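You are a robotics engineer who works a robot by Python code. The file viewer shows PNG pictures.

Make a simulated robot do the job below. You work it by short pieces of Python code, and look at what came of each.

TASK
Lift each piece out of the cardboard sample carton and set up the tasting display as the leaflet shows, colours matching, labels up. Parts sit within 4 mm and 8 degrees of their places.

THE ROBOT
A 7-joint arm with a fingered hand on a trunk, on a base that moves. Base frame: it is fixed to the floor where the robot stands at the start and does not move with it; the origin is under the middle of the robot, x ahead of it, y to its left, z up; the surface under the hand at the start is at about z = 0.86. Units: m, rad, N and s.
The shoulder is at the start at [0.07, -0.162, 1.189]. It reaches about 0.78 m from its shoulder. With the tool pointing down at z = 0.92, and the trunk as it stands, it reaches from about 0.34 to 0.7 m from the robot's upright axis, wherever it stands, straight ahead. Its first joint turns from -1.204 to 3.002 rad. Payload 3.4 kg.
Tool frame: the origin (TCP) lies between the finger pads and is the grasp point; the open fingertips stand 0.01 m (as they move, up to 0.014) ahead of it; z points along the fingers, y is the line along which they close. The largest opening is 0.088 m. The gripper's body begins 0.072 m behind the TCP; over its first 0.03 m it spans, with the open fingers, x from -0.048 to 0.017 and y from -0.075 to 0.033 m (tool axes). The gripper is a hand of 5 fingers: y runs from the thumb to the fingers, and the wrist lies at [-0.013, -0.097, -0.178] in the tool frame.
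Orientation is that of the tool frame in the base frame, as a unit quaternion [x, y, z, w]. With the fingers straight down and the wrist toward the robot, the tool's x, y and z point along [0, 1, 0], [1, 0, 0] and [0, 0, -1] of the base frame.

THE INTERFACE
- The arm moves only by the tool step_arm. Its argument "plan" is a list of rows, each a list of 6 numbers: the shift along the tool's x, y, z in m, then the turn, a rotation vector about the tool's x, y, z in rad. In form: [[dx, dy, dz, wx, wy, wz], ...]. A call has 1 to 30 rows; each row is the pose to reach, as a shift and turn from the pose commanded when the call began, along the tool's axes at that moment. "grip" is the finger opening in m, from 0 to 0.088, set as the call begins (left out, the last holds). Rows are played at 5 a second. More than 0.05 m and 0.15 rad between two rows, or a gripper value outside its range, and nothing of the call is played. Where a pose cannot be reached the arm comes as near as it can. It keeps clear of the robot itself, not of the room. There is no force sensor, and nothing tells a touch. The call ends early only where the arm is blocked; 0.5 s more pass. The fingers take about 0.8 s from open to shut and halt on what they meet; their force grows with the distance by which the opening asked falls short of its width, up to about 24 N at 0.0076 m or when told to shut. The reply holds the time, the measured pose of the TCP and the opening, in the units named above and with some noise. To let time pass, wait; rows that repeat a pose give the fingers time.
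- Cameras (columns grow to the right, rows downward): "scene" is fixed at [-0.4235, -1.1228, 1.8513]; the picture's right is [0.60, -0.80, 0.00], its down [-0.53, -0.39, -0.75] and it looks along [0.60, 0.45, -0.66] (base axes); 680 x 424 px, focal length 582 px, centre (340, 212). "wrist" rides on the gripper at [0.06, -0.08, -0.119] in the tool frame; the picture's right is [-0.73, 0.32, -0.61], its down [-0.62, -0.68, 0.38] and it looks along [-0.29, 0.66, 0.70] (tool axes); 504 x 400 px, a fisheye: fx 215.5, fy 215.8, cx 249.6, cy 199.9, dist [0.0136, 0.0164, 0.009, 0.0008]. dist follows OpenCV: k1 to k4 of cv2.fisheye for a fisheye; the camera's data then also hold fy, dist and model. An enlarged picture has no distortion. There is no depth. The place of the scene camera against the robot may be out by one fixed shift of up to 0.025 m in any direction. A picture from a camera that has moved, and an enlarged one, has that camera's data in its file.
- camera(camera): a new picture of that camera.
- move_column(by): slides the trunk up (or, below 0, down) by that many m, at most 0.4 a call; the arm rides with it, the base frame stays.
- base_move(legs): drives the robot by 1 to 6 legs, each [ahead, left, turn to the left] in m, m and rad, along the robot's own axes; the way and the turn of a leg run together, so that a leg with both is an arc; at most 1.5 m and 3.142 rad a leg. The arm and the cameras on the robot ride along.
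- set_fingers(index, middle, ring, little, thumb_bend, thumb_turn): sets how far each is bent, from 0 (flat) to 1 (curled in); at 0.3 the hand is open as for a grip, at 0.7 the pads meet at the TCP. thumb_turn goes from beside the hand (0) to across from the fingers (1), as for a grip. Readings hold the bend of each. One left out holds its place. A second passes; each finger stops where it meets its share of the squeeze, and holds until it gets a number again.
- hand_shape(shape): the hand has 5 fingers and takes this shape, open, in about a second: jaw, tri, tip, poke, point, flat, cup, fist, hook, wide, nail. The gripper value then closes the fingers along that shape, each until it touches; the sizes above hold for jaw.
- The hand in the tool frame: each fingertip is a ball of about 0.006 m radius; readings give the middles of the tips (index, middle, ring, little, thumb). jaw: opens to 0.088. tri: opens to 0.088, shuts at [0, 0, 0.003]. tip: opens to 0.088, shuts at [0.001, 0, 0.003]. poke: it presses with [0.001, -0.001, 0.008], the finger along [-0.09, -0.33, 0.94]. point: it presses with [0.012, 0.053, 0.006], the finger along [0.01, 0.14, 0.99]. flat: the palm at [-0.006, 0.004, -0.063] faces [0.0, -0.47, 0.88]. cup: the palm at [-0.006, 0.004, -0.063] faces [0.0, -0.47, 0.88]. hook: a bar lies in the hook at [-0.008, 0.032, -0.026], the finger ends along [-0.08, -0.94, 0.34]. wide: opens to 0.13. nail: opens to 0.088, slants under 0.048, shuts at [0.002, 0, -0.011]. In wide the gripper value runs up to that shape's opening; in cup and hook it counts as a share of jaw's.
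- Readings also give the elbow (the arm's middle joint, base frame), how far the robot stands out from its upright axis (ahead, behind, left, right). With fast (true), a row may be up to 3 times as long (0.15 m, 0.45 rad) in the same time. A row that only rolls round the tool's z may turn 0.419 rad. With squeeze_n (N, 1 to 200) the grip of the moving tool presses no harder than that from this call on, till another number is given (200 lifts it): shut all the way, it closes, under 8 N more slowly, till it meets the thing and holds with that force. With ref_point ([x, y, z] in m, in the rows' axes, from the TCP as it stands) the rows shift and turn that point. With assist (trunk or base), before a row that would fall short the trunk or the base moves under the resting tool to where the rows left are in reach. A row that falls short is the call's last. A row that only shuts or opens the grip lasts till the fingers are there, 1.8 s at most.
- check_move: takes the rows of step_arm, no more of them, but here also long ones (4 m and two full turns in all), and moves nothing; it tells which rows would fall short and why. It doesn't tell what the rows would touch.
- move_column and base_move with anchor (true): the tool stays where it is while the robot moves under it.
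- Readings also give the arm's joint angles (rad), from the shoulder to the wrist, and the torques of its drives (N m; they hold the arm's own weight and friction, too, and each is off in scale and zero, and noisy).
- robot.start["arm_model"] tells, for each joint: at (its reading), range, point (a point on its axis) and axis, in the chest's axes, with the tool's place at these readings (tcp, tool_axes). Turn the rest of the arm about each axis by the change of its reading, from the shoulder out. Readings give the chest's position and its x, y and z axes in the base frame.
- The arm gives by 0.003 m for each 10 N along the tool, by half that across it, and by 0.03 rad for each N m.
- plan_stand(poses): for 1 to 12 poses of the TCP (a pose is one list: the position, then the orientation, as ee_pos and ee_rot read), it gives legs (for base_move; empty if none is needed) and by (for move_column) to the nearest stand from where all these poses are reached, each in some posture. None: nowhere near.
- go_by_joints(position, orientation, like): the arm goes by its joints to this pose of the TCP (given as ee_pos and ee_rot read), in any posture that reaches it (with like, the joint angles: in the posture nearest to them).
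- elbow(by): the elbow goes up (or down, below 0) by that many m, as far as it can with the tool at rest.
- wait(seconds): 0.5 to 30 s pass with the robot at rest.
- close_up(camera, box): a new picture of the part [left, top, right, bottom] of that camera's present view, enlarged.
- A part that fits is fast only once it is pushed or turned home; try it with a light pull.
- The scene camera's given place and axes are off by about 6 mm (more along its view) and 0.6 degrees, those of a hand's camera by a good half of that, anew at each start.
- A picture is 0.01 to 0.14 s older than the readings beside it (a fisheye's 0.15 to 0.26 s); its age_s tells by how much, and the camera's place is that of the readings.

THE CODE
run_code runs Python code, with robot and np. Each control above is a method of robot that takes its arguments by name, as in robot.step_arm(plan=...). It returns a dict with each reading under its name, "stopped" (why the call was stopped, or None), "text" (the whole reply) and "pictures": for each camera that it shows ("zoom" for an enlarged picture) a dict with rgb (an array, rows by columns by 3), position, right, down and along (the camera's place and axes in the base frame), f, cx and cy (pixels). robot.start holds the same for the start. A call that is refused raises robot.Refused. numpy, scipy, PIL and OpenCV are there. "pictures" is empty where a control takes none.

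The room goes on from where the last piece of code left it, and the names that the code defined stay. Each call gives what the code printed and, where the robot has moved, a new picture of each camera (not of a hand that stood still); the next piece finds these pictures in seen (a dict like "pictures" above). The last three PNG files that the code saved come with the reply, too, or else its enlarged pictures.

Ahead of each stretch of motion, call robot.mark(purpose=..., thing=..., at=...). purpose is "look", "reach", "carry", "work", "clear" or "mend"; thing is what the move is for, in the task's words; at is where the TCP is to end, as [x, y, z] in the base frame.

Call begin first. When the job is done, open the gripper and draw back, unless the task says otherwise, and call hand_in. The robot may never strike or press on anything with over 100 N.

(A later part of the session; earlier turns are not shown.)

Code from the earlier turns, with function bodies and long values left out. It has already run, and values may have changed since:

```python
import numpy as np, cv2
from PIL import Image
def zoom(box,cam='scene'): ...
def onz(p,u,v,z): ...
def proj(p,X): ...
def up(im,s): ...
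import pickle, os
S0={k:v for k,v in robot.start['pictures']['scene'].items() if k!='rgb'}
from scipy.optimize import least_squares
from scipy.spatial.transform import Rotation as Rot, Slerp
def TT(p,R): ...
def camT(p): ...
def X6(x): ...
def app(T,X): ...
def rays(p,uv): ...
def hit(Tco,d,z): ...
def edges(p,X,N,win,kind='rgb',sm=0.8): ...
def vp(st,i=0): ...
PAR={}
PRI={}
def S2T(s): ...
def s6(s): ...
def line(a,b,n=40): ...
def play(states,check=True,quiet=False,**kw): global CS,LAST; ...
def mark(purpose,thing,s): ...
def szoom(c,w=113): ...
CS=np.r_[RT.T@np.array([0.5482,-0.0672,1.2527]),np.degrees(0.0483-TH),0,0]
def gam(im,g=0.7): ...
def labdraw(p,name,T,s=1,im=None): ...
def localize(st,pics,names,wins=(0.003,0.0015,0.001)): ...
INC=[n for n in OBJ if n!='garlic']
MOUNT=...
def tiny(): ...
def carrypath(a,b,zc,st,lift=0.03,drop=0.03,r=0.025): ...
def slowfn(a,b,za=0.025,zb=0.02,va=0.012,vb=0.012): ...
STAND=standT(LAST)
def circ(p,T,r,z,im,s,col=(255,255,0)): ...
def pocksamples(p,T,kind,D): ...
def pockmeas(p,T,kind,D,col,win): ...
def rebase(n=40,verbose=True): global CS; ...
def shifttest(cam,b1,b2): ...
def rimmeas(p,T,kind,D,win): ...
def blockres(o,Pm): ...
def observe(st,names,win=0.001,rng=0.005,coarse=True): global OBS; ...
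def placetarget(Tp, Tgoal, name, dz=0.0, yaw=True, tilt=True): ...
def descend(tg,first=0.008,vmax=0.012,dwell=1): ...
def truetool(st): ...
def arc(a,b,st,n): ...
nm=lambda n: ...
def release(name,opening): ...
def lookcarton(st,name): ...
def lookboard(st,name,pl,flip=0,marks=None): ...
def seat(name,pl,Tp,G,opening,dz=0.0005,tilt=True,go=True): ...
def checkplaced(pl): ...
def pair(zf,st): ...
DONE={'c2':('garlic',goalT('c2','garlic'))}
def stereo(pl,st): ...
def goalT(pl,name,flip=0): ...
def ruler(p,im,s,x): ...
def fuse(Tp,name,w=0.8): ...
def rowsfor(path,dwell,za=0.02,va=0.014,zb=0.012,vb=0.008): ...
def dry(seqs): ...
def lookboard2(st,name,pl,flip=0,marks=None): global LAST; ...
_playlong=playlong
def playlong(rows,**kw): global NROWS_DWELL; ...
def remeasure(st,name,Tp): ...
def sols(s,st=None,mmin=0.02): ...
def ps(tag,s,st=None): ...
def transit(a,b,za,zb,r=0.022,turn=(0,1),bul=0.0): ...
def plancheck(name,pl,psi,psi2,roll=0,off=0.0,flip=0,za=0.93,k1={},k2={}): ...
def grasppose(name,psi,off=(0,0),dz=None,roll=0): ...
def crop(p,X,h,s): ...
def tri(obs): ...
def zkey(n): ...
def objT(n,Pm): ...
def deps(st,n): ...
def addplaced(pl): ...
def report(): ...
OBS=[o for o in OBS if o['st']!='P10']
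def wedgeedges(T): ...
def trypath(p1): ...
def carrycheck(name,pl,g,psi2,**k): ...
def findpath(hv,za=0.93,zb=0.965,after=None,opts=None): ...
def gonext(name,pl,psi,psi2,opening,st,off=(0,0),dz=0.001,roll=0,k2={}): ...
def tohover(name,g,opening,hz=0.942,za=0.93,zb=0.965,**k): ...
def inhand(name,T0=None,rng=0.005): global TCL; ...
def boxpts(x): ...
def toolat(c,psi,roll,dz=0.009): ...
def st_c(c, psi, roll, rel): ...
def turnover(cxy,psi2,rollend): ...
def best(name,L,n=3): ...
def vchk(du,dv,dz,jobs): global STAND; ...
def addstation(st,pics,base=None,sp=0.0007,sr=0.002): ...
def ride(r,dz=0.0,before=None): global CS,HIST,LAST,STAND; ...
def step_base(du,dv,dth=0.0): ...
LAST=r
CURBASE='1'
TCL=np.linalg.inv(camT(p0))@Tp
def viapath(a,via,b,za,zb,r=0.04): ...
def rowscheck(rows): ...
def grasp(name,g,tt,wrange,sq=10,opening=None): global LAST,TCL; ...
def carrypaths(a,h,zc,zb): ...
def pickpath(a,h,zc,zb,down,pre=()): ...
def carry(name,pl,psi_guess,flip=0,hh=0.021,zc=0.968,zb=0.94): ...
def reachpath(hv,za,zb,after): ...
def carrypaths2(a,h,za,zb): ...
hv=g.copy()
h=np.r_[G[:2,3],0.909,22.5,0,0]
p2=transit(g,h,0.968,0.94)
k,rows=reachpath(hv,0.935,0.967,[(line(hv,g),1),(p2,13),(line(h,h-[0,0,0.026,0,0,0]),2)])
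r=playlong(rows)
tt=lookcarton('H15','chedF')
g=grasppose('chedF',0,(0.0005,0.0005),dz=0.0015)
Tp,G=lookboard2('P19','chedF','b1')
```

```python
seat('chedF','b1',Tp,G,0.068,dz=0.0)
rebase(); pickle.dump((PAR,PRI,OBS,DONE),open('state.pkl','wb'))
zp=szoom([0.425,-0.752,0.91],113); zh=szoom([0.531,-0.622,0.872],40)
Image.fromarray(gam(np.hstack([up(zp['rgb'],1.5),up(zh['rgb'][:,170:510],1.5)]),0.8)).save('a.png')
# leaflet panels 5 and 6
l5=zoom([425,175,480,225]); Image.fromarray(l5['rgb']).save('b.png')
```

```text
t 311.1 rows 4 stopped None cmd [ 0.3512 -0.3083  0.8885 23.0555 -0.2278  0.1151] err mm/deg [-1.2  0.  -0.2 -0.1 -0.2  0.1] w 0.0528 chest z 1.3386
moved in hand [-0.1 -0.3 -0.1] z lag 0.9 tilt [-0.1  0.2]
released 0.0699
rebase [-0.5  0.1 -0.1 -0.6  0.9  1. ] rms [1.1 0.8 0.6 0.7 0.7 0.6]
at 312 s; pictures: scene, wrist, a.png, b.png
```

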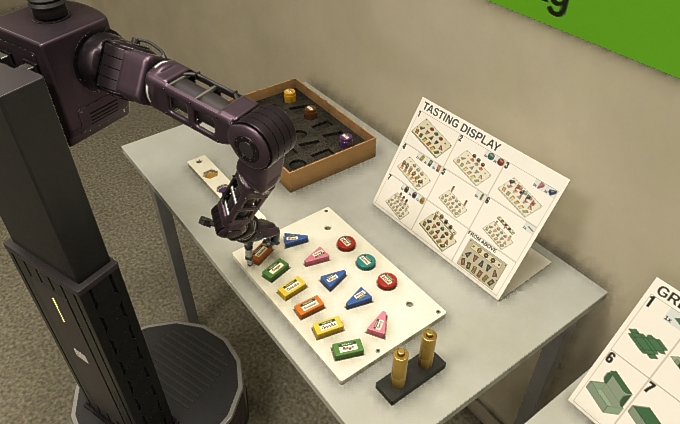

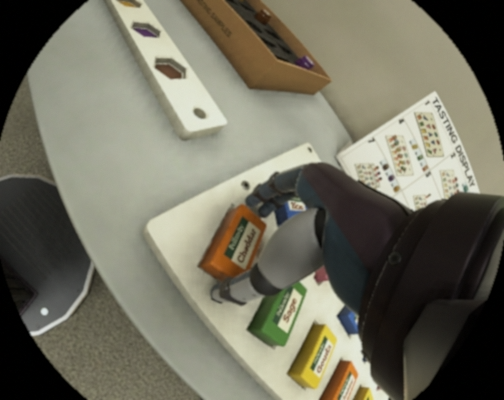

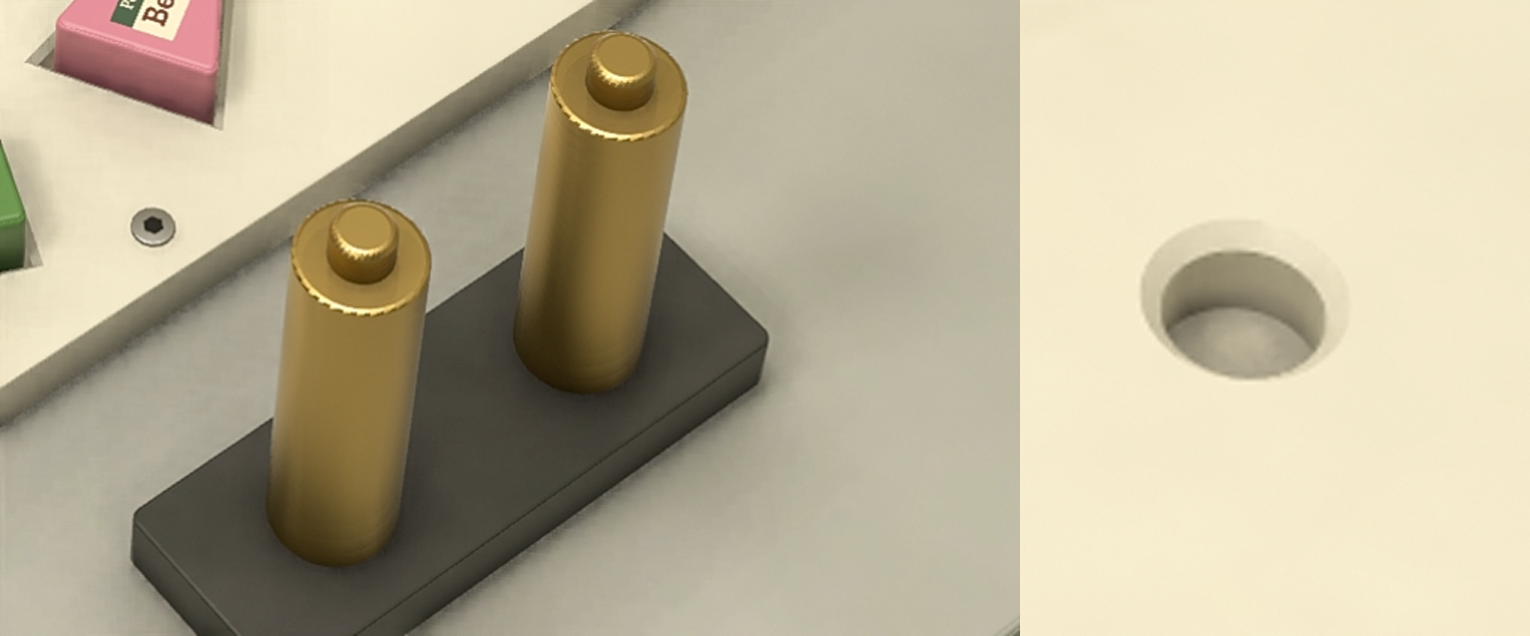

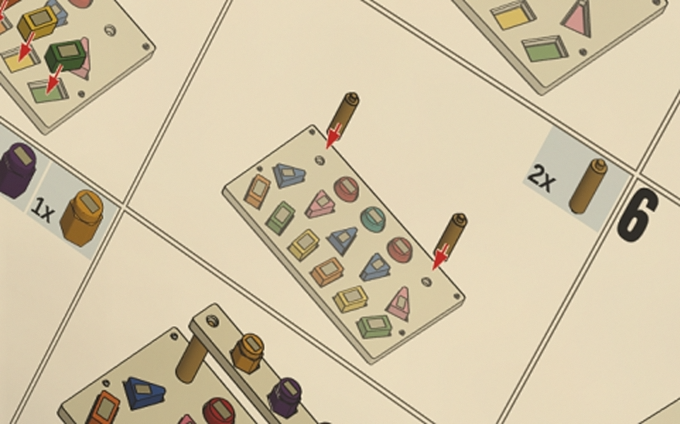

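```python
lib12=r'''
def postT(x): return TT(x[:3],Rot.from_rotvec([-x[4],x[3],0]).as_matrix())   # origin: centre of the shoulder at the top; x3,x4: lean toward u,v
def postsamples(p,x,R,L,parts='stb',zr=(0.004,None)):
    T=postT(x); c=app(np.linalg.inv(T),p['position']); a0=np.arctan2(c[1],c[0]); da=np.arccos(min(1,R/np.hypot(c[0],c[1]))); X=[];N=[]
    if 's' in parts:
        for s in (1,-1):
            n=np.array([np.cos(a0+s*da),np.sin(a0+s*da),0])
            for z in np.linspace(zr[0],(zr[1] or L-0.003),30): X.append(n*R-[0,0,z]); N.append(n)
    for key,z,aa,rr in (('t',-0.0003,a0+np.pi+np.linspace(-1.3,1.3,24),R-0.0003),('b',-L+0.0003,a0+np.linspace(-1.3,1.3,24),R-0.0003)):
        if key in parts:
            for a in aa: n=np.array([np.cos(a),np.sin(a),0]); X.append(n*rr+[0,0,z]); N.append(n)
    return app(T,np.array(X)),np.array(N)@T[:3,:3].T
GOLD=np.array([0.62,0.12,-0.78])
def postfit(views,x,R,L,free=(0,1,2,3,4),wins=(0.004,0.002,0.001,0.001),prior=(0.005,0.005,0.005,0.05,0.05,0.002,0.01)):
    y=np.r_[x,R,L].astype(float); y0=y.copy(); free=list(free); pri=np.array(prior)[free]
    for win in wins:
        Ms=[]
        for p,parts in views:
            X,N=postsamples(p,y[:5],y[5],y[6],parts); uv,ok,st=edges(p,X,N,win,GOLD); ok&=st>7
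            ui=np.clip(proj(p,X-N*(win+0.001)),-5,32000).astype(np.float32); ci=cv2.remap(p['rgb'],ui[None,:,0],ui[None,:,1],cv2.INTER_LINEAR)[0].astype(float)
            ok&=(ci[:,2]<0.62*ci[:,0])&(ci[:,1]>0.55*ci[:,0])
            # image normal of the outline
            tg=np.cross(N,X-p['position']); tg/=np.linalg.norm(tg,axis=1)[:,None]; ax=postT(y)[:3,2]; side=np.abs(np.einsum('ij,ij->i',N,(X-p['position'])))<0.02*np.linalg.norm(X-p['position'],axis=1)
            tv=np.where(side[:,None],ax,np.cross(ax,N)); t2=proj(p,X+tv*1e-4)-proj(p,X); t2/=np.linalg.norm(t2,axis=1)[:,None]
            Ms.append((p,parts,uv,ok,np.c_[-t2[:,1],t2[:,0]],np.median((X-p['position'])@p['along'])/p['f']))
        f=lambda y: np.concatenate([((proj(p,postsamples(p,y[:5],y[5],y[6],parts)[0])-uv)*nn).sum(1)[ok]*mp/0.00025 for p,parts,uv,ok,nn,mp in Ms])
        for it in range(5):
            r=f(y); J=np.array([(f(y+1e-6*np.eye(7)[j])-r)/1e-6 for j in free]).T; w=1/(1+(r/max(1,1.5*np.median(abs(r))))**2)
            Hs=J.T@(J*w[:,None])+np.diag(1/pri**2); y[free]-=np.linalg.solve(Hs,J.T@(w*r)+(y-y0)[free]/pri**2)
    return dict(y=y,n=[int(m[3].sum()) for m in Ms],med=float(np.median(abs(f(y)))*0.25),sd=np.sqrt(np.diag(np.linalg.inv(Hs))))
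def postdraw(p,y,s=1,im=None,peg=0.008):
    im=up(p['rgb'],s) if im is None else im
    X,_=postsamples(p,y[:5],y[5],y[6]); T=postT(y); a=np.linspace(0,2*np.pi,16)
    Pg=np.concatenate([app(T,np.c_[0.006*np.cos(a),0.006*np.sin(a),0*a+z]) for z in (peg,-y[6]-peg)])
    for pts,col in ((X[::2],(0,255,255)),(Pg,(255,0,0))):
        for uv in (proj(p,pts)+0.5)*s-0.5:
            if abs(uv).max()<5000: cv2.circle(im,tuple(np.round(uv*16).astype(int)),16,col,-1,cv2.LINE_AA,4)
    return im
def holefit(p,c,r=0.0093,ri=0.0073):
    c=np.array(c,float); a=np.linspace(0,2*np.pi,48,endpoint=False); N=np.c_[np.cos(a),np.sin(a),0*a]; y=np.r_[c[:2],ri]
    for win in (0.002,0.001,0.0007):
        X=np.r_[y[:2],c[2]-0.002]+N*y[2]; v=p['position']-X; k=-(v*N).sum(1)/v[:,2]>-0.75
        uv,ok,st=edges(p,X[k],N[k],win,-np.ones(3)/3); ok&=st>6; h=hit(camT(p),rays(p,uv[ok]),c[2]-0.002)
        y=least_squares(lambda y:np.r_[(np.linalg.norm(h-y[:2],axis=1)-y[2])/0.0001,(y[2]-ri)/0.0002],y,loss='soft_l1',x_scale=1e-3).x
    return np.r_[y[:2],c[2]],y[2],int(ok.sum())
'''
exec(lib12); open('lib12.py','w').write(lib12)
pz=zp; k_=lambda u,v:((u+0.5)/1.5-0.5,(v+0.5)/1.5-0.5)
ZB=PAR['board'][2]; ZT=ZB-0.016
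def height(p,bot,top,z0):
    b=onz(p,*k_(*bot),z0); zs=np.linspace(z0,z0+0.15,1500); e=np.linalg.norm(proj(p,np.c_[np.tile(b[:2],(1500,1)),zs])-k_(*top),axis=1); return b,zs[e.argmin()]-z0,e.min()
print(height(pz,(760,385),(768,340),ZT),height(pz,(132,558),(134,517),ZT))
ZH=ZT+0.012
POST={}
for n,bot,top in (('A',(334,515),(361,258)),('B',(578,343),(619,86))):
    b,hh,e=height(pz,bot,top,ZH); print(n,b,hh,e)
    f=postfit([(pz,'stb')],np.r_[b[:2],ZH+hh,0,0],0.012,hh,free=(0,1,5,6),prior=(0.005,0.005,0.005,0.05,0.05,0.002,0.01)); print(f); POST[n]=f['y']
pS=vp('S0')
for n,v in (('hL',-0.3245),('hR',-0.6222)): print(n,holefit(pS,[0.531,v,ZB]))
print(holefit(zh,[0.531,-0.6222,ZB]),PAR['board'],PAR['shelf'])
for v in (0.1487,-0.1487): print('shelf',holefit(pS,[PAR['shelf'][0],PAR['shelf'][1]+v,PAR['shelf'][2]]))
im=postdraw(pz,POST['A'],1.5); postdraw(pz,POST['B'],1.5,im); Image.fromarray(im[:,200:800]).save('a.png')
```

```text
(array([ 0.48668985, -0.77750378,  0.85581724]), np.float64(0.016611074049366237), np.float64(0.8316570749795223)) (array([ 0.35041103, -0.72898658,  0.85581724]), np.float64(0.015410273515677142), np.float64(0.6625503321927056))
A [ 0.38570196 -0.75195339  0.86781724] 0.09066044029352893 2.07138873157537
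{'y': array([ 0.3858732 , -0.75076799,  0.95847768,  0.        ,  0.        ,  0.01375345,  0.09060366]), 'n': [107], 'med': 0.049687988461388145, 'sd': array([0.00006684, 0.00006369, 0.00003212, 0.00021332])}
B [ 0.45577952 -0.75139289  0.86781724] 0.09016010673782515 0.9552661078086933
{'y': array([ 0.45612954, -0.75056263,  0.95797734,  0.        ,  0.        ,  0.01375355,  0.09060267]), 'n': [107], 'med': 0.06993003520442685, 'sd': array([0.00007233, 0.00006179, 0.00003169, 0.00020515])}
hL (array([ 0.53030348, -0.32403645,  0.87181724]), np.float64(0.007356221918756696), 36)
hR (array([ 0.53038866, -0.62295134,  0.87181724]), np.float64(0.007388715423392929), 41)
(array([ 0.53043079, -0.62293556,  0.87181724]), np.float64(0.0073583198610150035), 41) [ 0.53047785 -0.47330408  0.87181724  0.00064315] [ 0.40126555 -0.03520005  0.87172327 -0.00174766]
shelf (array([0.4013748 , 0.11414353, 0.87172327]), np.float64(0.00731802474551293), 32)
shelf (array([ 0.4011108 , -0.18467718,  0.87172327]), np.float64(0.00732528280637712), 35)
at 312 s; pictures: a.png
```

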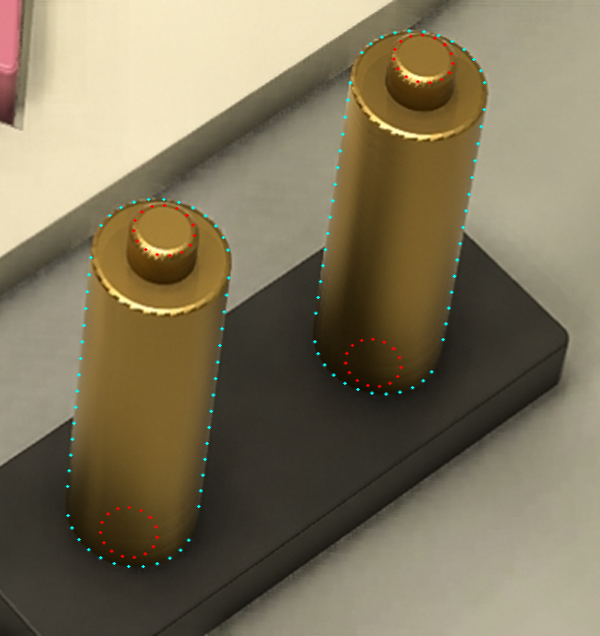

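```python
import inspect, dis
names=['play','playlong','timeit','slowfn','rowsfor','smooth','line','transit','viapath','descend','dry','rowscheck','findpath','reachpath','pickpath','ps','rebase','ride','step_base','standT','mark','nm','release','grasppose','tohover','lookcarton','grasp','inhand','carry','lookboard2','seat','placetarget','goalT','checkplaced','addplaced','report','pair','wzoom','szoom','zoom','zoomT','around','addstation','observe','ba','vp','viewT','truetool','objT','labfit','labfit6','labdraw','desc','proj','onz','ray','tri','orthoP','grid','gam','up','draw','S2T','T2S','measT','P4','app','postfit','postdraw','postT','holefit','tiny','par']
ok=0
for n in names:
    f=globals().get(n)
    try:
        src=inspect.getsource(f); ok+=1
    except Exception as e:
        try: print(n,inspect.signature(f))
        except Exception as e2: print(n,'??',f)
print(ok)
print(CS,STAND,CURBASE)
```

```text
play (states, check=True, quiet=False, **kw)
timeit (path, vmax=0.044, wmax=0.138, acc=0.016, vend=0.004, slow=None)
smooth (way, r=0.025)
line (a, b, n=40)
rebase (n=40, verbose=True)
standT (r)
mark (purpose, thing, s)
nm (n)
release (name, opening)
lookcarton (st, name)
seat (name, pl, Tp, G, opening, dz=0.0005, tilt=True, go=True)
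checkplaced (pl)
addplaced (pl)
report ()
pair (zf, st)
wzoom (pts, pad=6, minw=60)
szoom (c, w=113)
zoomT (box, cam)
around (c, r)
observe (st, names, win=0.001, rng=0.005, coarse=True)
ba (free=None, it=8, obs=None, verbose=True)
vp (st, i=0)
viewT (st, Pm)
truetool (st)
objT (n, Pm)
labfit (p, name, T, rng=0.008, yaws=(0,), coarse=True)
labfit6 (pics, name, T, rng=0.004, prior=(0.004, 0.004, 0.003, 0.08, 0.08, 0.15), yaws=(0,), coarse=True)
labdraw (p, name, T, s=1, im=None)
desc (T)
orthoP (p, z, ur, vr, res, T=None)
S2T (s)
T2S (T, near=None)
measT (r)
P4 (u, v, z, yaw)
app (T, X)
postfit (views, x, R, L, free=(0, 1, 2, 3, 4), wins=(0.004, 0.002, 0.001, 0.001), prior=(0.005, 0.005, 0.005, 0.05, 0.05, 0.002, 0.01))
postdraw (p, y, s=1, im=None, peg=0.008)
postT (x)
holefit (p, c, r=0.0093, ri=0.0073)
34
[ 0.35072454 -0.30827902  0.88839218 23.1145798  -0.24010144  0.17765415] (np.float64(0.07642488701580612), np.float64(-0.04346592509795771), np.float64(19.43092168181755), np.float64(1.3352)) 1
at 312 s; pictures: none, as the robot has not moved
```

```python
r=robot.camera(camera='scene'); sc=r['pictures']['scene']
Image.fromarray(up(gam(sc['rgb']),2)).save('a.png')
zf=szoom(np.array([0.42,-0.75,0.91]),113)
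Image.fromarray(gam(zf['rgb'])).save('b.png')
print(zf['rgb'].shape, POST)
print(LAST['text'])
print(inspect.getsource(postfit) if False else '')
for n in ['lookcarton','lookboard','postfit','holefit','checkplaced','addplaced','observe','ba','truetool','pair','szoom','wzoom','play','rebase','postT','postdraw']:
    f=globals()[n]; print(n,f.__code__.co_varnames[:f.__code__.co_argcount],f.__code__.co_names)
```

```text
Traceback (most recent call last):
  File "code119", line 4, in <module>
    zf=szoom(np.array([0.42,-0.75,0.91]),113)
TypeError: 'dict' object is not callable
at 312 s; pictures: a.png
```

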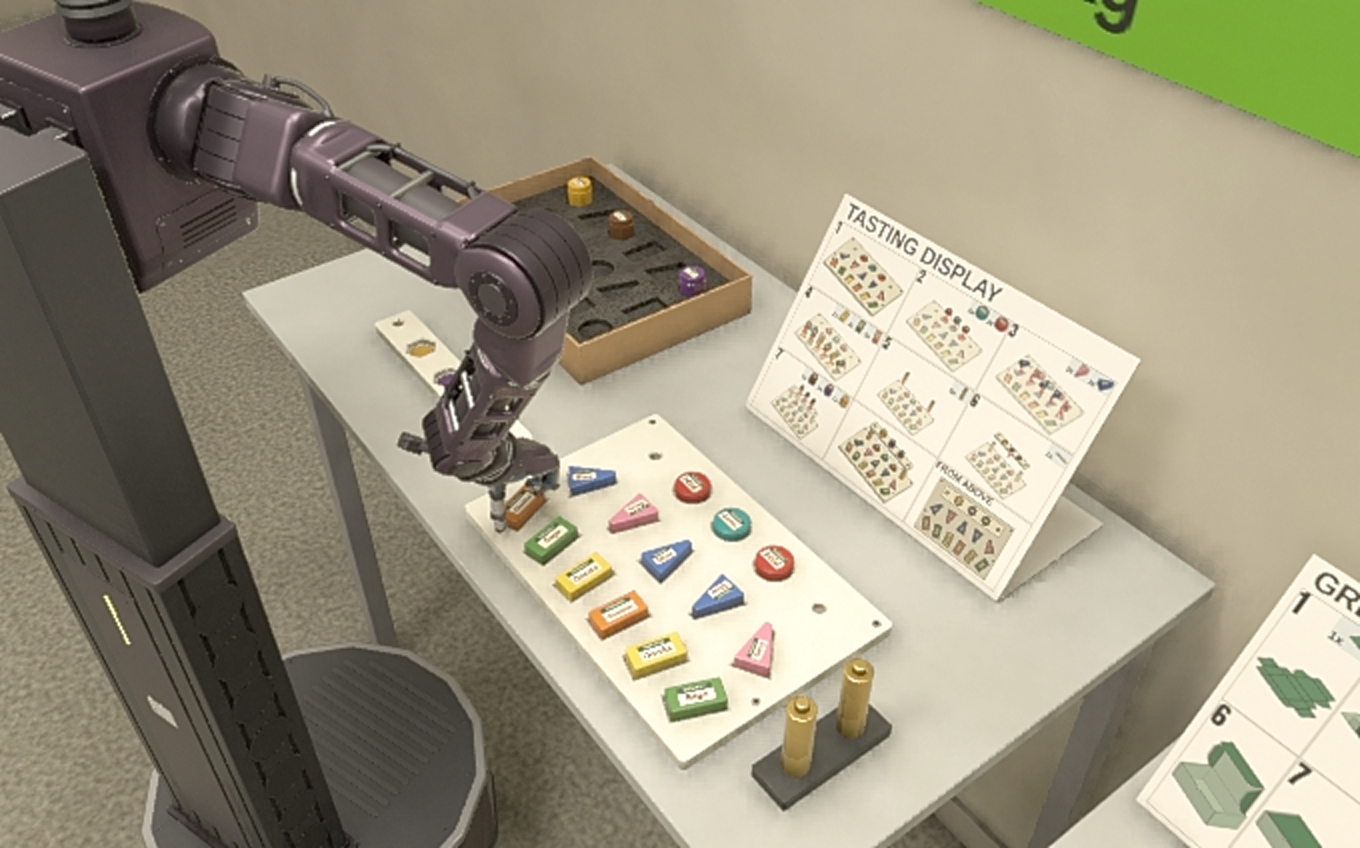

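```python
import types
for k_,f_ in list(globals().items()):
    if isinstance(f_,types.FunctionType) and f_.__globals__ is globals():
        def allnames(c):
            s=set(c.co_names)
            for x in c.co_consts:
                if isinstance(x,types.CodeType): s|=allnames(x)
            return s
        a_=allnames(f_.__code__)
        hit=[x for x in ('sc','ok','names','f','n','src','r','e','zf') if x in a_]
        if hit: print(k_,hit,f_.__code__.co_filename)
dis.dis(szoom)
tiny()
```

```text
szoom ['sc'] <string>
best ['ok'] code100
 48           RESUME                   0

 49           LOAD_GLOBAL              1 (proj + NULL)
              LOAD_GLOBAL              3 (toT + NULL)
              LOAD_GLOBAL              5 (sc + NULL)
              LOAD_GLOBAL              6 (S0)
              CALL                     1
              CALL                     1
              LOAD_GLOBAL              8 (np)
              LOAD_ATTR               11 (array + NULL|self)
              LOAD_FAST                0 (c)
              LOAD_GLOBAL             12 (float)
              CALL                     2
              CALL                     2
              STORE_FAST               2 (uv)
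              LOAD_GLOBAL              8 (np)
              LOAD_ATTR               15 (clip + NULL|self)
              LOAD_FAST                2 (uv)
              LOAD_CONST               1 (0)
              BINARY_SUBSCR
              LOAD_FAST                1 (w)
              LOAD_CONST               2 (2)
              BINARY_OP               11 (/)
              BINARY_OP               10 (-)
              LOAD_CONST               1 (0)
              LOAD_CONST               3 (680)
              LOAD_FAST                1 (w)
              BINARY_OP               10 (-)
              CALL                     3
              STORE_FAST               3 (x)
              LOAD_GLOBAL              8 (np)
              LOAD_ATTR               15 (clip + NULL|self)
              LOAD_FAST                2 (uv)
              LOAD_CONST               4 (1)
              BINARY_SUBSCR
              LOAD_FAST                1 (w)
              LOAD_CONST               5 (0.31)
              BINARY_OP                5 (*)
              BINARY_OP               10 (-)
              LOAD_CONST               1 (0)
              LOAD_CONST               6 (424)
              LOAD_FAST                1 (w)
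              LOAD_CONST               7 (0.624)
              BINARY_OP                5 (*)
              BINARY_OP               10 (-)
              CALL                     3
              STORE_FAST               4 (y)

 50           LOAD_GLOBAL             17 (zoomT + NULL)
              LOAD_FAST_LOAD_FAST     52 (x, y)
              LOAD_FAST_LOAD_FAST     49 (x, w)
              BINARY_OP                0 (+)
              LOAD_FAST_LOAD_FAST     65 (y, w)
              LOAD_CONST               8 (0.62)
              BINARY_OP                5 (*)
              BINARY_OP                0 (+)
              BUILD_LIST               4
              LOAD_CONST               9 ('scene')
              CALL                     2
              STORE_FAST               5 (z)
              LOAD_GLOBAL             19 (withT + NULL)
              LOAD_FAST                5 (z)
              LOAD_GLOBAL             21 (viewT + NULL)
              LOAD_CONST              10 ('S0')
              LOAD_GLOBAL             22 (PAR)
              CALL                     2
              CALL                     2
              RETURN_VALUE
at 312 s; pictures: t.png
```

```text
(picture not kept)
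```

```python
print(type(S0), list(S0.keys())[:12] if isinstance(S0,dict) else '')
def sc(x):
    x=x.get('pictures',x)
    return x['scene'] if 'scene' in x else x
zf=szoom(np.array([0.42,-0.75,0.91]),113)
Image.fromarray(gam(zf['rgb'])).save('b.png')
print(zf['rgb'].shape, POST)
print(LAST['text'])
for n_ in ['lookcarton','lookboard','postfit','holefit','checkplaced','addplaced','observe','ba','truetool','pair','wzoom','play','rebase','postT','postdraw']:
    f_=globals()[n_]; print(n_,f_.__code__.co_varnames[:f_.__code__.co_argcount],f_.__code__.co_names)
```

```text
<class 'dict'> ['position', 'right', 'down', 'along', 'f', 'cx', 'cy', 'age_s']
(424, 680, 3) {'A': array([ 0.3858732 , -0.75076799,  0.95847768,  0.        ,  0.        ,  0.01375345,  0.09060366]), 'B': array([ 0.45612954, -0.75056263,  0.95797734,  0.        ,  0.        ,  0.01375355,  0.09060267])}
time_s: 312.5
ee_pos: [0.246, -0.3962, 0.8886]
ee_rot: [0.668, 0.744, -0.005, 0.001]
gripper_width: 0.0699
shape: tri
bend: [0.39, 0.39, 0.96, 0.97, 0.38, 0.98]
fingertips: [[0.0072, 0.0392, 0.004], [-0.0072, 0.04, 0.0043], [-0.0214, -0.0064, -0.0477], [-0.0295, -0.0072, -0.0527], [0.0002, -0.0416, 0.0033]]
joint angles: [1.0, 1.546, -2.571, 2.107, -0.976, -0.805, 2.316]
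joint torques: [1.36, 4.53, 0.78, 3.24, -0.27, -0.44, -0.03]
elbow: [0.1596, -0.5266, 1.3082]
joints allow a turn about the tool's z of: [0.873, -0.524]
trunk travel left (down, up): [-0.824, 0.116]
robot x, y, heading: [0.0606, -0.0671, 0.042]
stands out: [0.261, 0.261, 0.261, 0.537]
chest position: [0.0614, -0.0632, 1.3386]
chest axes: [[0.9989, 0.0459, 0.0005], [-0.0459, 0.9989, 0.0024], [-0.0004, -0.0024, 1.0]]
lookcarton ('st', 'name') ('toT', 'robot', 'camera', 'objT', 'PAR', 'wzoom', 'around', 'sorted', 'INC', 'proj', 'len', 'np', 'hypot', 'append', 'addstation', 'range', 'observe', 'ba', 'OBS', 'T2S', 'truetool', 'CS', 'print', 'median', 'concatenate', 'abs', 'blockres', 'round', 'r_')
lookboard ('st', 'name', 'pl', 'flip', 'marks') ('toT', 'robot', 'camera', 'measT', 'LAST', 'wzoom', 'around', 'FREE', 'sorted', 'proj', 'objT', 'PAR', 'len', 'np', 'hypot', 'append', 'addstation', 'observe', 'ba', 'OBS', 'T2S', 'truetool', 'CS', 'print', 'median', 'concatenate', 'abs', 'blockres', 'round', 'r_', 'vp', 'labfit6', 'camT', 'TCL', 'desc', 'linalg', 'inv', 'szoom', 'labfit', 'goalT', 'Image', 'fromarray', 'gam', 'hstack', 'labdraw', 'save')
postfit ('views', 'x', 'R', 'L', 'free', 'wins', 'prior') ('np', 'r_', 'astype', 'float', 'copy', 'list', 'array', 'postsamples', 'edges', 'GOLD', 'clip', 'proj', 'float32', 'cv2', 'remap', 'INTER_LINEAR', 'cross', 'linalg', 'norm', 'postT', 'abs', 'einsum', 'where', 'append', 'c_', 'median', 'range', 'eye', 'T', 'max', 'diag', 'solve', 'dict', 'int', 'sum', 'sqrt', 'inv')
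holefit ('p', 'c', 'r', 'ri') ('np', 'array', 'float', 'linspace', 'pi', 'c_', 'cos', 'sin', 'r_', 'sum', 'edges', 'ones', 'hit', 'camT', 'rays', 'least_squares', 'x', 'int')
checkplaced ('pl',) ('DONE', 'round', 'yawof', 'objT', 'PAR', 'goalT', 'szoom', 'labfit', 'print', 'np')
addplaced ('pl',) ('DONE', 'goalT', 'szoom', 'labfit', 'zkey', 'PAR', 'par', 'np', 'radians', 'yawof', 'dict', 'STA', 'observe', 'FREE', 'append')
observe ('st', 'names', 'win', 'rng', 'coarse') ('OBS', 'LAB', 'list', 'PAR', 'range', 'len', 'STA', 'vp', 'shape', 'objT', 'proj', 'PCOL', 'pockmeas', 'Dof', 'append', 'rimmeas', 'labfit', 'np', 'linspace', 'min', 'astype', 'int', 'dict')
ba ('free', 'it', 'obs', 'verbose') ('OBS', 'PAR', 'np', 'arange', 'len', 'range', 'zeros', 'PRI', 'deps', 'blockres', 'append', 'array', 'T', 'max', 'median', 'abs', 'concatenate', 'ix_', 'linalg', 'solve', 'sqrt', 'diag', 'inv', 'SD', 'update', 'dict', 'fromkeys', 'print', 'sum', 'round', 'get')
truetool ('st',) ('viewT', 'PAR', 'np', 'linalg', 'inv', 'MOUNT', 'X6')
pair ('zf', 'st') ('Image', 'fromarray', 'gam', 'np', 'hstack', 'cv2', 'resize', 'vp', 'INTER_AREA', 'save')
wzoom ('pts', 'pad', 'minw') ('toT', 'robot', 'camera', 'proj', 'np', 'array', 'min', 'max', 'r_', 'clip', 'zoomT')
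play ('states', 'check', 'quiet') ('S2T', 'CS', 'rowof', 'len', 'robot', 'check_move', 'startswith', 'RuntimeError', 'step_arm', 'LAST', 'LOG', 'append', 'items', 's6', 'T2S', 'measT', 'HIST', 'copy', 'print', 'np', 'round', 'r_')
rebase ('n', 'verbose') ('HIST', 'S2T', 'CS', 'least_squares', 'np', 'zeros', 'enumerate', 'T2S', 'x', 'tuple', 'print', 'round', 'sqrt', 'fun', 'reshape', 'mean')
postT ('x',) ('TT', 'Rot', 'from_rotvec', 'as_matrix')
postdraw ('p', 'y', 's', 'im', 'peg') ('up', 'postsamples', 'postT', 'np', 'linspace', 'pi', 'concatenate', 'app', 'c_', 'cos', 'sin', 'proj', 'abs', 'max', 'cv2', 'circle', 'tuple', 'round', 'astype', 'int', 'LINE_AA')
at 312 s; pictures: b.png
```

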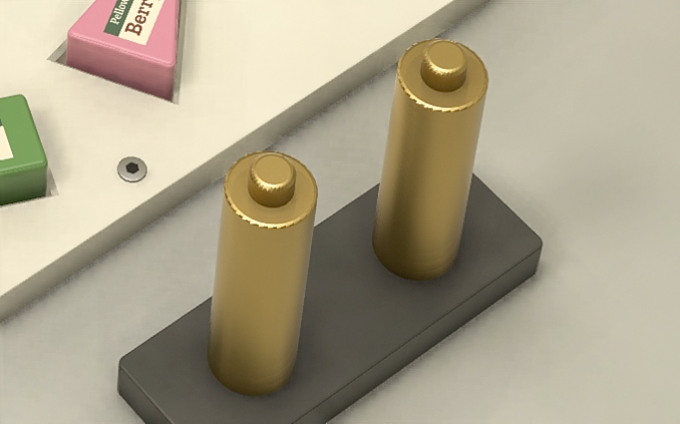

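```python
PA=np.array([0.384,-0.753]); PB=np.array([0.454,-0.753]); hL=np.array([0.5303,-0.3240]); hR=np.array([0.5304,-0.6229])
ZG=0.947
for tag,P_ in (('A',PA),('B',PB)):
    for psi in (-15,-30,-45,-60,-90):
        ps(tag,np.r_[P_,ZG,psi,0,0])
for tag,P_ in (('hL',hL),('hR',hR)):
    for psi in (30,15,0,-20,-40):
        ps(tag,np.r_[P_,ZG,psi,0,0])
tiny()
```

```text
2 78 99 0.22 [ 2.7   1.71  1.92  0.57 -2.37 -0.31 -0.88] [ 0.28 -0.46  1.27]
     2 171 177 0.1 [ 2.38  2.08 -2.47  0.57  1.43 -0.54  0.11] [ 0.22 -0.46  1.23]
     3 -119 -102 0.08 [ 2.87  2.23 -1.66  0.57 -2.67  0.84  2.92] [ 0.24 -0.43  1.18]
     3 78 99 0.22 [2.7  1.71 1.92 0.57 0.77 0.31 2.26] [ 0.28 -0.46  1.27]
A [  0.384  -0.753   0.947 -90.      0.   ]
     0 -180 0 0.3 [-0.66  1.09  0.6   0.65  0.83 -0.78  1.06] [ 0.23 -0.46  1.22]
     0 78 177 0.3 [ 0.37  1.46 -2.04  0.65  2.56 -0.27  0.94] [ 0.31 -0.45  1.28]
     1 -180 -138 0.3 [-0.66  1.09  0.6   0.65 -2.31  0.78 -2.08] [ 0.23 -0.46  1.22]
     1 -84 -51 0.17 [ 0.15  0.89  1.75  0.65  2.67  0.89 -2.83] [ 0.3  -0.41  1.17]
     1 75 177 0.3 [ 0.49  1.46 -2.21  0.65 -0.48  0.26 -2.26] [ 0.31 -0.45  1.28]
     2 -180 -117 0.3 [ 2.66  2.15 -2.25  0.65  0.5  -0.88  0.89] [ 0.23 -0.44  1.2 ]
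     2 96 108 0.3 [ 2.67  1.69  2.24  0.65  2.04 -0.35  1.17] [ 0.29 -0.46  1.28]
     3 -180 -138 0.26 [ 2.64  2.14 -2.28  0.65 -2.6   0.87 -2.23] [ 0.23 -0.44  1.2 ]
     3 96 108 0.3 [ 2.67  1.69  2.24  0.65 -1.1   0.35 -1.97] [ 0.29 -0.46  1.28]
B [  0.454  -0.753   0.947 -15.      0.   ]
B [  0.454  -0.753   0.947 -30.      0.   ]
B [  0.454  -0.753   0.947 -45.      0.   ]
B [  0.454  -0.753   0.947 -60.      0.   ]
B [  0.454  -0.753   0.947 -90.      0.   ]
hL [ 0.53  -0.324  0.947 30.     0.   ]
     0 -180 -123 0.55 [-0.6   0.88  0.43  1.82  1.16 -0.84 -0.34] [ 0.2  -0.43  1.17]
     0 33 54 0.12 [ 1.61  0.45  2.44  1.82 -0.97 -1.28 -2.76] [ 0.5  -0.22  1.33]
     0 132 132 0.04 [ 2.78  1.48  2.53  1.82 -0.51 -0.1   2.01] [ 0.32 -0.45  1.34]
     0 153 177 0.4 [-0.76  1.09  0.34  1.82  1.22 -0.59 -0.19] [ 0.22 -0.46  1.22]
     1 -180 -123 0.33 [-0.45  0.68  0.54  1.82 -2.07  1.08  2.66] [ 0.19 -0.39  1.12]
     1 33 54 0.12 [1.61 0.45 2.44 1.82 2.17 1.28 0.38] [ 0.5  -0.22  1.33]
     1 132 132 0.04 [ 2.78  1.48  2.53  1.82  2.63  0.1  -1.13] [ 0.32 -0.45  1.34]
     1 174 177 0.05 [-0.76  1.09  0.34  1.82 -1.92  0.59  2.95] [ 0.22 -0.46  1.22]
     2 108 144 0.69 [-0.36  1.66 -0.61  1.82 -0.51 -0.1   2.01] [ 0.32 -0.45  1.34]
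     3 90 132 0.51 [-0.54  1.7  -0.47  1.82  2.35  0.13 -0.83] [ 0.33 -0.45  1.35]
     3 138 144 0.42 [ 1.26  1.63 -2.12  1.82 -2.44  0.12 -2.44] [ 0.3  -0.46  1.32]
hL [ 0.53  -0.324  0.947 15.     0.   ]
     0 -180 -114 0.55 [-0.6   0.82  0.42  1.92  0.86 -0.87  0.08] [ 0.19 -0.42  1.16]
     0 29 51 0.13 [ 1.59  0.37  2.44  1.92 -0.75 -1.28 -2.61] [ 0.5  -0.2   1.32]
     0 153 177 0.38 [-0.77  1.08  0.33  1.92  0.8  -0.63  0.4 ] [ 0.22 -0.46  1.22]
     1 -180 -168 0.2 [-0.75  1.04  0.34  1.92 -2.32  0.66 -2.8 ] [ 0.21 -0.45  1.21]
     1 -141 -114 0.18 [-0.33  0.45  0.64  1.92 -2.37  1.24  2.83] [ 0.18 -0.33  1.08]
     1 29 51 0.13 [1.59 0.37 2.44 1.92 2.39 1.28 0.53] [ 0.5  -0.2   1.32]
     1 153 177 0.32 [-0.83  1.16  0.31  1.92 -2.38  0.56 -2.63] [ 0.23 -0.46  1.24]
     2 96 144 0.6 [-0.44  1.67 -0.55  1.92 -0.17 -0.35  1.89] [ 0.33 -0.45  1.34]
     3 93 126 0.29 [-0.87  1.85 -0.3   1.92  2.57  0.43 -0.69] [ 0.37 -0.43  1.37]
hL [ 0.53  -0.324  0.947  0.     0.   ]
     0 -180 -108 0.51 [-0.64  0.9   0.33  1.99  0.56 -0.89  0.62] [ 0.19 -0.43  1.17]
     0 18 48 0.15 [ 1.53  0.24  2.41  1.99 -0.53 -1.27 -2.38] [ 0.5  -0.16  1.3 ]
     0 138 138 0.04 [ 2.82  1.53  2.53  1.99  0.05 -0.59  1.84] [ 0.32 -0.46  1.33]
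     0 150 177 0.41 [-0.75  1.09  0.26  1.99  0.49 -0.77  0.89] [ 0.22 -0.46  1.22]
     1 -180 -141 0.3 [-0.57  0.78  0.39  1.99 -2.56  0.97 -2.67] [ 0.18 -0.41  1.15]
     1 -114 -108 0.06 [-0.19  0.23  0.74  1.99 -2.66  1.36  2.91] [ 0.19 -0.27  1.04]
     1 18 48 0.15 [1.53 0.24 2.41 1.99 2.61 1.27 0.76] [ 0.5  -0.16  1.3 ]
     1 159 177 0.21 [-0.75  1.09  0.26  1.99 -2.65  0.77 -2.25] [ 0.22 -0.46  1.22]
     2 96 141 0.52 [-0.62  1.65 -0.35  1.99 -0.   -0.59  1.92] [ 0.33 -0.45  1.34]
     3 96 111 0.1 [-1.06  2.05 -0.26  1.99  2.75  0.69 -0.44] [ 0.41 -0.39  1.38]
hL [  0.53   -0.324   0.947 -20.      0.   ]
     0 -180 -99 0.35 [-0.61  1.1   0.11  2.05  0.3  -1.06  1.33] [ 0.23 -0.45  1.21]
     0 -39 45 0.26 [ 1.41 -0.    2.3   2.05 -0.31 -1.16 -1.91] [ 0.49 -0.09  1.27]
     0 144 177 0.46 [ 0.26  1.53 -1.12  2.05  0.21 -0.92  1.93] [ 0.32 -0.45  1.31]
     1 -180 -153 0.03 [-0.56  0.93  0.2   2.05 -2.83  1.12 -2.02] [ 0.21 -0.43  1.17]
     1 12 42 0.03 [1.47 0.06 2.36 2.05 2.83 1.13 1.13] [ 0.49 -0.1   1.29]
     1 177 177 0.02 [-0.62  1.14  0.09  2.05 -2.84  1.05 -1.76] [ 0.24 -0.45  1.22]
     2 111 132 0.06 [-1.1   1.89 -0.01  2.05  0.08 -0.87  2.42] [ 0.39 -0.41  1.36]
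hL [  0.53   -0.324   0.947 -40.      0.   ]
     0 -180 -171 0.07 [-0.39  1.15 -0.14  2.05  0.29 -1.35  1.72] [ 0.27 -0.44  1.21]
     0 -78 45 0.27 [ 1.41 -0.13  2.28  2.05 -0.25 -0.88 -1.56] [ 0.47 -0.05  1.27]
     0 144 177 0.24 [ 1.3   1.43 -2.15  2.05  0.37 -1.18  2.24] [ 0.35 -0.44  1.31]
     1 -59 9 0.07 [ 1.04 -0.33  1.87  2.05  2.78  1.03  2.14] [ 0.41 -0.02  1.18]
     1 144 174 0.09 [ 1.5   1.41 -2.39  2.05 -2.77  1.16 -0.85] [ 0.36 -0.43  1.31]
hR [ 0.53  -0.623  0.947 30.     0.   ]
hR [ 0.53  -0.623  0.947 15.     0.   ]
hR [ 0.53  -0.623  0.947  0.     0.   ]
     0 -180 12 0.2 [-0.33  1.17  0.26  0.55  2.08 -0.81 -1.13] [ 0.28 -0.45  1.22]
     0 84 117 0.2 [ 0.77  1.38 -2.35  0.55 -2.26 -0.77 -1.71] [ 0.33 -0.44  1.27]
     0 144 177 0.2 [-0.35  1.29 -0.19  0.55  2.63 -0.71 -1.27] [ 0.29 -0.45  1.24]
     1 -180 -72 0.2 [-0.33  1.17  0.26  0.55 -1.07  0.81  2.01] [ 0.28 -0.45  1.22]
     1 -29 12 0.2 [0.75 1.01 2.31 0.55 2.48 1.21 1.48] [ 0.37 -0.4   1.22]
     1 84 177 0.2 [ 0.77  1.38 -2.35  0.55  0.88  0.77  1.43] [ 0.33 -0.44  1.27]
     2 -153 -150 0.04 [ 2.92  2.08 -2.53  0.55  1.59 -0.94 -1.08] [ 0.28 -0.44  1.2 ]
     3 -153 -150 0.04 [ 2.92  2.08 -2.53  0.55 -1.55  0.94  2.06] [ 0.28 -0.44  1.2 ]
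     3 135 135 0.04 [ 2.92  1.78  2.53  0.55 -0.11  0.69  1.74] [ 0.3  -0.45  1.25]
hR [  0.53   -0.623   0.947 -20.      0.   ]
     0 -180 33 0.56 [-0.57  1.07  0.55  0.91  1.48 -0.63 -0.32] [ 0.24 -0.45  1.21]
     0 111 117 0.36 [ 0.93  1.54 -2.16  0.91 -2.5  -0.29 -1.52] [ 0.31 -0.46  1.31]
     0 135 177 0.51 [-0.64  1.13  0.47  0.91  1.62 -0.56 -0.32] [ 0.24 -0.46  1.23]
     1 -180 -81 0.4 [-0.15  0.82  1.02  0.91 -2.3   1.01  2.6 ] [ 0.26 -0.4   1.15]
     1 -29 33 0.32 [1.   0.87 2.25 0.91 2.44 1.08 1.58] [ 0.41 -0.36  1.23]
     1 111 177 0.56 [ 0.13  1.55 -1.32  0.91  0.53  0.28  1.69] [ 0.31 -0.46  1.3 ]
     2 -168 -129 0.2 [ 2.76  2.2  -2.37  0.91  1.17 -0.83 -0.39] [ 0.24 -0.43  1.18]
     2 117 117 0.11 [ 2.68  1.61  2.46  0.91 -2.74 -0.27 -1.37] [ 0.3  -0.46  1.3 ]
     3 -168 -129 0.2 [ 2.76  2.2  -2.37  0.91 -1.97  0.83  2.75] [ 0.24 -0.43  1.18]
     3 117 117 0.11 [2.68 1.61 2.46 0.91 0.4  0.27 1.78] [ 0.3  -0.46  1.3 ]
hR [  0.53   -0.623   0.947 -40.      0.   ]
     0 -180 45 0.65 [-0.5   0.97  0.65  1.08  0.86 -0.76  0.37] [ 0.23 -0.44  1.19]
     0 117 117 0.18 [ 2.75  1.55  2.39  1.08  1.01 -0.07  1.48] [ 0.31 -0.46  1.32]
     0 135 177 0.46 [-0.69  1.12  0.49  1.08  1.02 -0.6   0.56] [ 0.23 -0.46  1.23]
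     1 -180 -141 0.39 [-0.66  1.09  0.51  1.08 -2.14  0.62 -2.61] [ 0.23 -0.46  1.22]
     1 -105 -102 0.05 [ 0.05  0.67  1.18  1.08 -2.82  1.09  2.93] [ 0.29 -0.36  1.11]
     1 -39 45 0.39 [1.08 0.76 2.17 1.08 2.45 0.9  1.85] [ 0.44 -0.33  1.23]
     1 117 117 0.18 [ 2.75  1.55  2.39  1.08 -2.13  0.07 -1.66] [ 0.31 -0.46  1.32]
     1 135 177 0.44 [-0.72  1.14  0.46  1.08 -2.1   0.57 -2.56] [ 0.24 -0.46  1.23]
     2 -168 -129 0.2 [ 2.77  2.27 -2.37  1.08  0.74 -0.87  0.23] [ 0.23 -0.42  1.16]
     2 105 105 0.06 [-1.09  1.69 -0.24  1.08 -0.97 -0.06 -2.65] [ 0.33 -0.45  1.33]
     2 111 119 0.73 [-0.39  1.59 -0.75  1.08  1.01 -0.07  1.48] [ 0.31 -0.46  1.32]
     3 -168 -141 0.15 [ 2.72  2.23 -2.42  1.08 -2.35  0.83 -2.86] [ 0.23 -0.43  1.17]
     3 105 108 0.12 [-1.03  1.66 -0.25  1.08  2.52  0.04  0.11] [ 0.33 -0.45  1.33]
     3 114 119 0.73 [-0.39  1.59 -0.75  1.08 -2.13  0.07 -1.66] [ 0.31 -0.46  1.32]
at 312 s; pictures: t.png
```

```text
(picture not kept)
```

```python
def pm(tag,s,st):
    o=sols(s,st)
    o=[x for x in o if x[0] in (0,2)]
    o=sorted(o,key=lambda x:-x[3])[:2]
    print(tag,np.round(s[:4],3),[(x[0],x[1],x[2],x[3],list(x[4])) for x in o] if False else ' | '.join('%d %d..%d m%.2f %s'%(x[0],x[1],x[2],x[3],x[4]) for x in o))
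for zt in (1.28,1.25):
    st=(*STAND[:3],zt); print('trunk',zt)
    for tag,P_ in (('A',PA),('B',PB)):
        for psi in (-30,-45,-60,-75,-90):
            pm(tag,np.r_[P_,ZG,psi,0,0],st)
    for tag,P_ in (('hL',hL),('hR',hR)):
        for psi in (15,0,-20,-40,-60):
            pm(tag,np.r_[P_,ZG+0.02,psi,0,0],st)
tiny()
```

```text
trunk 1.28
A [  0.384  -0.753   0.947 -30.   ] 
A [  0.384  -0.753   0.947 -45.   ] 0 -180..-6 m0.34 [-0.79  0.99  1.2   0.69  1.27 -0.83 -0.32] | 2 -180..-93 m0.34 [ 2.13  2.1  -2.16  0.69  1.65 -0.68 -0.29]
A [  0.384  -0.753   0.947 -60.   ] 0 -180..72 m0.50 [ 2.36  1.48  1.96  0.85 -1.78 -0.41 -1.2 ] | 2 59..99 m0.50 [-0.58  1.66 -1.34  0.85 -1.84 -0.39 -1.19]
A [  0.384  -0.753   0.947 -75.   ] 2 63..81 m0.54 [-0.53  1.7  -1.28  0.91 -2.32 -0.18 -0.57] | 0 -180..81 m0.52 [ 2.32  1.43  2.05  0.91 -2.09 -0.22 -0.71]
A [  0.384  -0.753   0.947 -90.   ] 2 78..177 m0.55 [-0.08  1.69 -1.49  0.9   2.27 -0.27  1.14] | 0 -180..63 m0.53 [ 0.69  0.97  2.03  0.9  -0.96 -0.88 -0.11]
B [  0.454  -0.753   0.947 -30.   ] 
B [  0.454  -0.753   0.947 -45.   ] 
B [  0.454  -0.753   0.947 -60.   ] 0 -180..18 m0.21 [-0.68  1.22  0.64  0.56  1.33 -0.67  0.26] | 0 111..177 m0.21 [-0.93  1.36  0.27  0.56  1.95 -0.49  0.23]
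B [  0.454  -0.753   0.947 -75.   ] 0 -180..33 m0.26 [-0.64  1.23  0.59  0.61  1.05 -0.77  0.73] | 0 105..177 m0.26 [ 0.94  1.55 -2.26  0.61  2.4  -0.38  0.62]
B [  0.454  -0.753   0.947 -90.   ] 0 -180..29 m0.17 [-0.4   1.28  0.35  0.52  0.93 -0.89  1.03] | 0 102..177 m0.17 [ 0.99  1.49 -2.31  0.52  2.19 -0.55  1.04]
hL [ 0.53  -0.324  0.967 15.   ] 2 99..177 m0.42 [-0.42  2.06 -0.69  2.09 -0.58 -0.38  2.57] | 0 -180..-135 m0.41 [-0.74  0.95  0.65  2.09  0.97 -0.99  0.21]
hL [ 0.53  -0.324  0.967  0.   ] 0 -180..-138 m0.35 [-0.77  0.99  0.59  2.17  0.72 -1.06  0.65] | 2 96..177 m0.35 [-0.58  2.15 -0.59  2.17 -0.31 -0.59  2.64]
hL [  0.53   -0.324   0.967 -20.   ] 0 0..69 m0.28 [ 1.72  0.06  2.26  2.23 -0.5  -1.12 -2.05] | 2 96..171 m0.28 [-0.7   2.21 -0.45  2.23  0.07 -0.78  2.7 ]
hL [  0.53   -0.324   0.967 -40.   ] 0 -29..59 m0.28 [ 1.65 -0.12  2.22  2.24 -0.43 -0.9  -1.61] | 2 102..162 m0.28 [-0.75  2.17 -0.27  2.24  0.48 -0.95  2.67]
hL [  0.53   -0.324   0.967 -60.   ] 2 108..147 m0.28 [-0.84  2.13 -0.06  2.18  0.81 -1.13  2.72] | 0 3..57 m0.24 [ 1.76 -0.14  2.32  2.18 -0.4  -0.53 -1.39]
hR [ 0.53  -0.623  0.967 15.   ] 0 -180..-119 m0.22 [-0.54  1.3   0.49  0.57  2.13 -1.08 -1.29] | 0 144..177 m0.22 [-0.72  1.4   0.26  0.57  2.59 -0.99 -1.39]
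hR [ 0.53  -0.623  0.967  0.   ] 2 72..114 m0.52 [-0.63  1.76 -0.88  0.89 -2.28 -0.72 -1.75] | 0 -180..-108 m0.45 [-0.68  1.13  0.86  0.89  1.67 -0.97 -0.79]
hR [  0.53   -0.623   0.967 -20.   ] 2 63..114 m0.72 [-0.43  1.85 -1.03  1.14 -2.08 -0.38 -1.71] | 2 129..177 m0.58 [ 1.26  1.81 -1.99  1.14  2.24 -0.33 -0.34]
hR [  0.53   -0.623   0.967 -40.   ] 2 59..177 m0.77 [ 0.62  1.8  -1.54  1.28  1.38 -0.25  0.98] | 0 -180..105 m0.50 [ 1.51  0.8   2.07  1.28 -0.94 -0.9  -1.43]
hR [  0.53   -0.623   0.967 -60.   ] 2 63..177 m0.80 [ 0.8   1.77 -1.58  1.33  1.07 -0.59  1.49] | 0 -180..111 m0.59 [ 1.38  0.66  1.97  1.33 -0.95 -0.8  -0.94]
trunk 1.25
A [  0.384  -0.753   0.947 -30.   ] 0 -180..-29 m0.14 [-1.    1.12  1.1   0.49  1.87 -0.88 -0.8 ] | 0 42..59 m0.14 [-0.03  1.51 -2.3   0.49 -1.59 -0.95 -1.43]
A [  0.384  -0.753   0.947 -45.   ] 0 -177..63 m0.44 [ 1.94  1.45  2.07  0.79 -1.53 -0.76 -1.4 ] | 2 -180..-93 m0.44 [ 2.    2.11 -2.03  0.79  1.6  -0.72 -0.2 ]
A [  0.384  -0.753   0.947 -60.   ] 0 -177..72 m0.58 [ 2.09  1.37  1.97  0.93 -1.54 -0.56 -1.23] | 2 51..96 m0.58 [-0.49  1.75 -1.49  0.93 -1.79 -0.43 -1.2 ]
A [  0.384  -0.753   0.947 -75.   ] 2 51..81 m0.64 [-0.47  1.79 -1.4   0.99 -2.2  -0.22 -0.65] | 0 -177..78 m0.63 [ 2.28  1.33  1.93  0.99 -1.85 -0.32 -0.83]
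A [  0.384  -0.753   0.947 -90.   ] 2 78..177 m0.62 [ 0.06  1.78 -1.58  0.97  2.2  -0.3   1.16] | 0 -180..66 m0.55 [ 0.92  1.01  2.01  0.97 -1.1  -0.86 -0.22]
B [  0.454  -0.753   0.947 -30.   ] 
B [  0.454  -0.753   0.947 -45.   ] 0 -180..18 m0.14 [-0.82  1.25  0.79  0.49  1.67 -0.72 -0.26] | 0 147..177 m0.14 [-1.    1.31  0.61  0.49  2.06 -0.63 -0.31]
B [  0.454  -0.753   0.947 -60.   ] 0 -180..87 m0.33 [-0.8   1.19  0.92  0.68  1.16 -0.79  0.31] | 2 -180..-117 m0.33 [ 2.34  1.96 -2.23  0.68  1.16 -0.79  0.31]
B [  0.454  -0.753   0.947 -75.   ] 0 -180..72 m0.38 [-0.75  1.2   0.85  0.73  0.92 -0.89  0.73] | 2 90..177 m0.38 [-0.17  1.67 -1.2   0.73  2.45 -0.36  0.63]
B [  0.454  -0.753   0.947 -90.   ] 0 -180..57 m0.31 [-0.68  1.29  0.63  0.66  0.92 -0.97  1.07] | 0 150..177 m0.31 [-0.82  1.34  0.57  0.66  1.09 -0.91  1.12]
hL [ 0.53  -0.324  0.967 15.   ] 2 105..177 m0.38 [-0.3   2.13 -0.76  2.14 -0.59 -0.34  2.61] | 0 -180..-141 m0.36 [-0.79  0.99  0.75  2.14  1.03 -1.05  0.24]
hL [ 0.53  -0.324  0.967  0.   ] 0 -180..-144 m0.30 [-0.82  1.03  0.71  2.22  0.79 -1.11  0.67] | 2 99..177 m0.30 [-0.45  2.22 -0.67  2.22 -0.3  -0.54  2.65]
hL [  0.53   -0.324   0.967 -20.   ] 0 6..81 m0.23 [ 1.72 -0.02  2.14  2.28 -0.59 -1.18 -1.93] | 2 99..177 m0.23 [-0.6   2.31 -0.54  2.28  0.07 -0.72  2.75]
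hL [  0.53   -0.324   0.967 -40.   ] 0 -24..69 m0.23 [ 1.69 -0.17  2.12  2.29 -0.55 -0.93 -1.52] | 2 102..165 m0.23 [-0.65  2.31 -0.38  2.29  0.5  -0.87  2.74]
hL [  0.53   -0.324   0.967 -60.   ] 2 105..147 m0.28 [-0.69  2.21 -0.17  2.23  0.88 -1.07  2.71] | 0 6..63 m0.26 [ 1.87 -0.13  2.31  2.23 -0.45 -0.49 -1.43]
hR [ 0.53  -0.623  0.967 15.   ] 2 72..111 m0.33 [-0.8   1.74 -0.76  0.68 -2.38 -1.02 -1.79] | 0 -180..-132 m0.32 [-0.8   1.31  0.76  0.68  2.11 -1.09 -1.2 ]
hR [ 0.53  -0.623  0.967  0.   ] 2 57..114 m0.61 [-0.51  1.85 -1.05  0.96 -2.23 -0.75 -1.75] | 2 138..177 m0.48 [ 1.61  1.83 -2.07  0.96  2.38 -0.71 -0.91]
hR [  0.53   -0.623   0.967 -20.   ] 2 126..177 m0.70 [ 1.14  1.86 -1.81  1.2   2.14 -0.39 -0.24] | 2 54..114 m0.64 [-0.32  1.92 -1.13  1.2  -2.14 -0.39 -1.65]
hR [  0.53   -0.623   0.967 -40.   ] 2 54..177 m0.70 [ 0.83  1.86 -1.6   1.33  1.41 -0.38  0.86] | 0 -39..102 m0.55 [ 1.71  0.82  2.02  1.33 -1.07 -0.85 -1.48]
hR [  0.53   -0.623   0.967 -60.   ] 2 54..177 m0.74 [ 0.9   1.83 -1.56  1.38  1.11 -0.68  1.39] | 0 -63..108 m0.63 [ 1.53  0.67  1.94  1.38 -1.04 -0.78 -0.98]
at 312 s; pictures: t.png
```

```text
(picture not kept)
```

```python
DZT=0.07
def sh(s,dz): s=s6(s).copy(); s[2]+=dz; return s
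for psiA in (-50,-60,-75):
    hv=np.r_[PA,0.997+DZT,psiA,0,0]; g=np.r_[PA,ZG+DZT-0.005,psiA,0,0]
    for psiL in (10,0,-20):
        pl=np.r_[hL,ZG+0.02+DZT,psiL,0,0]
        p1=transit(CS,hv,0.95,hv[2]); p3=transit(g,pl,ZG+0.04+DZT,ZG+0.04+DZT)
        print(psiA,psiL,len(rowsfor(p1,0)),len(rowsfor(p3,0)),dry([(p1,12),(line(hv,g),2),(p3,13),(line(pl,sh(pl,-0.028)),2)]))
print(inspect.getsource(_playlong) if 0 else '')
tiny()
```

```text
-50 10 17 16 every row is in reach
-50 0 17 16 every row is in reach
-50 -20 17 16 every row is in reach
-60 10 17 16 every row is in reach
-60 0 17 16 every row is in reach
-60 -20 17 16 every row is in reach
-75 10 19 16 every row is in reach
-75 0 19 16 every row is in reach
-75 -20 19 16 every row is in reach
at 312 s; pictures: scene, wrist, t.png
```

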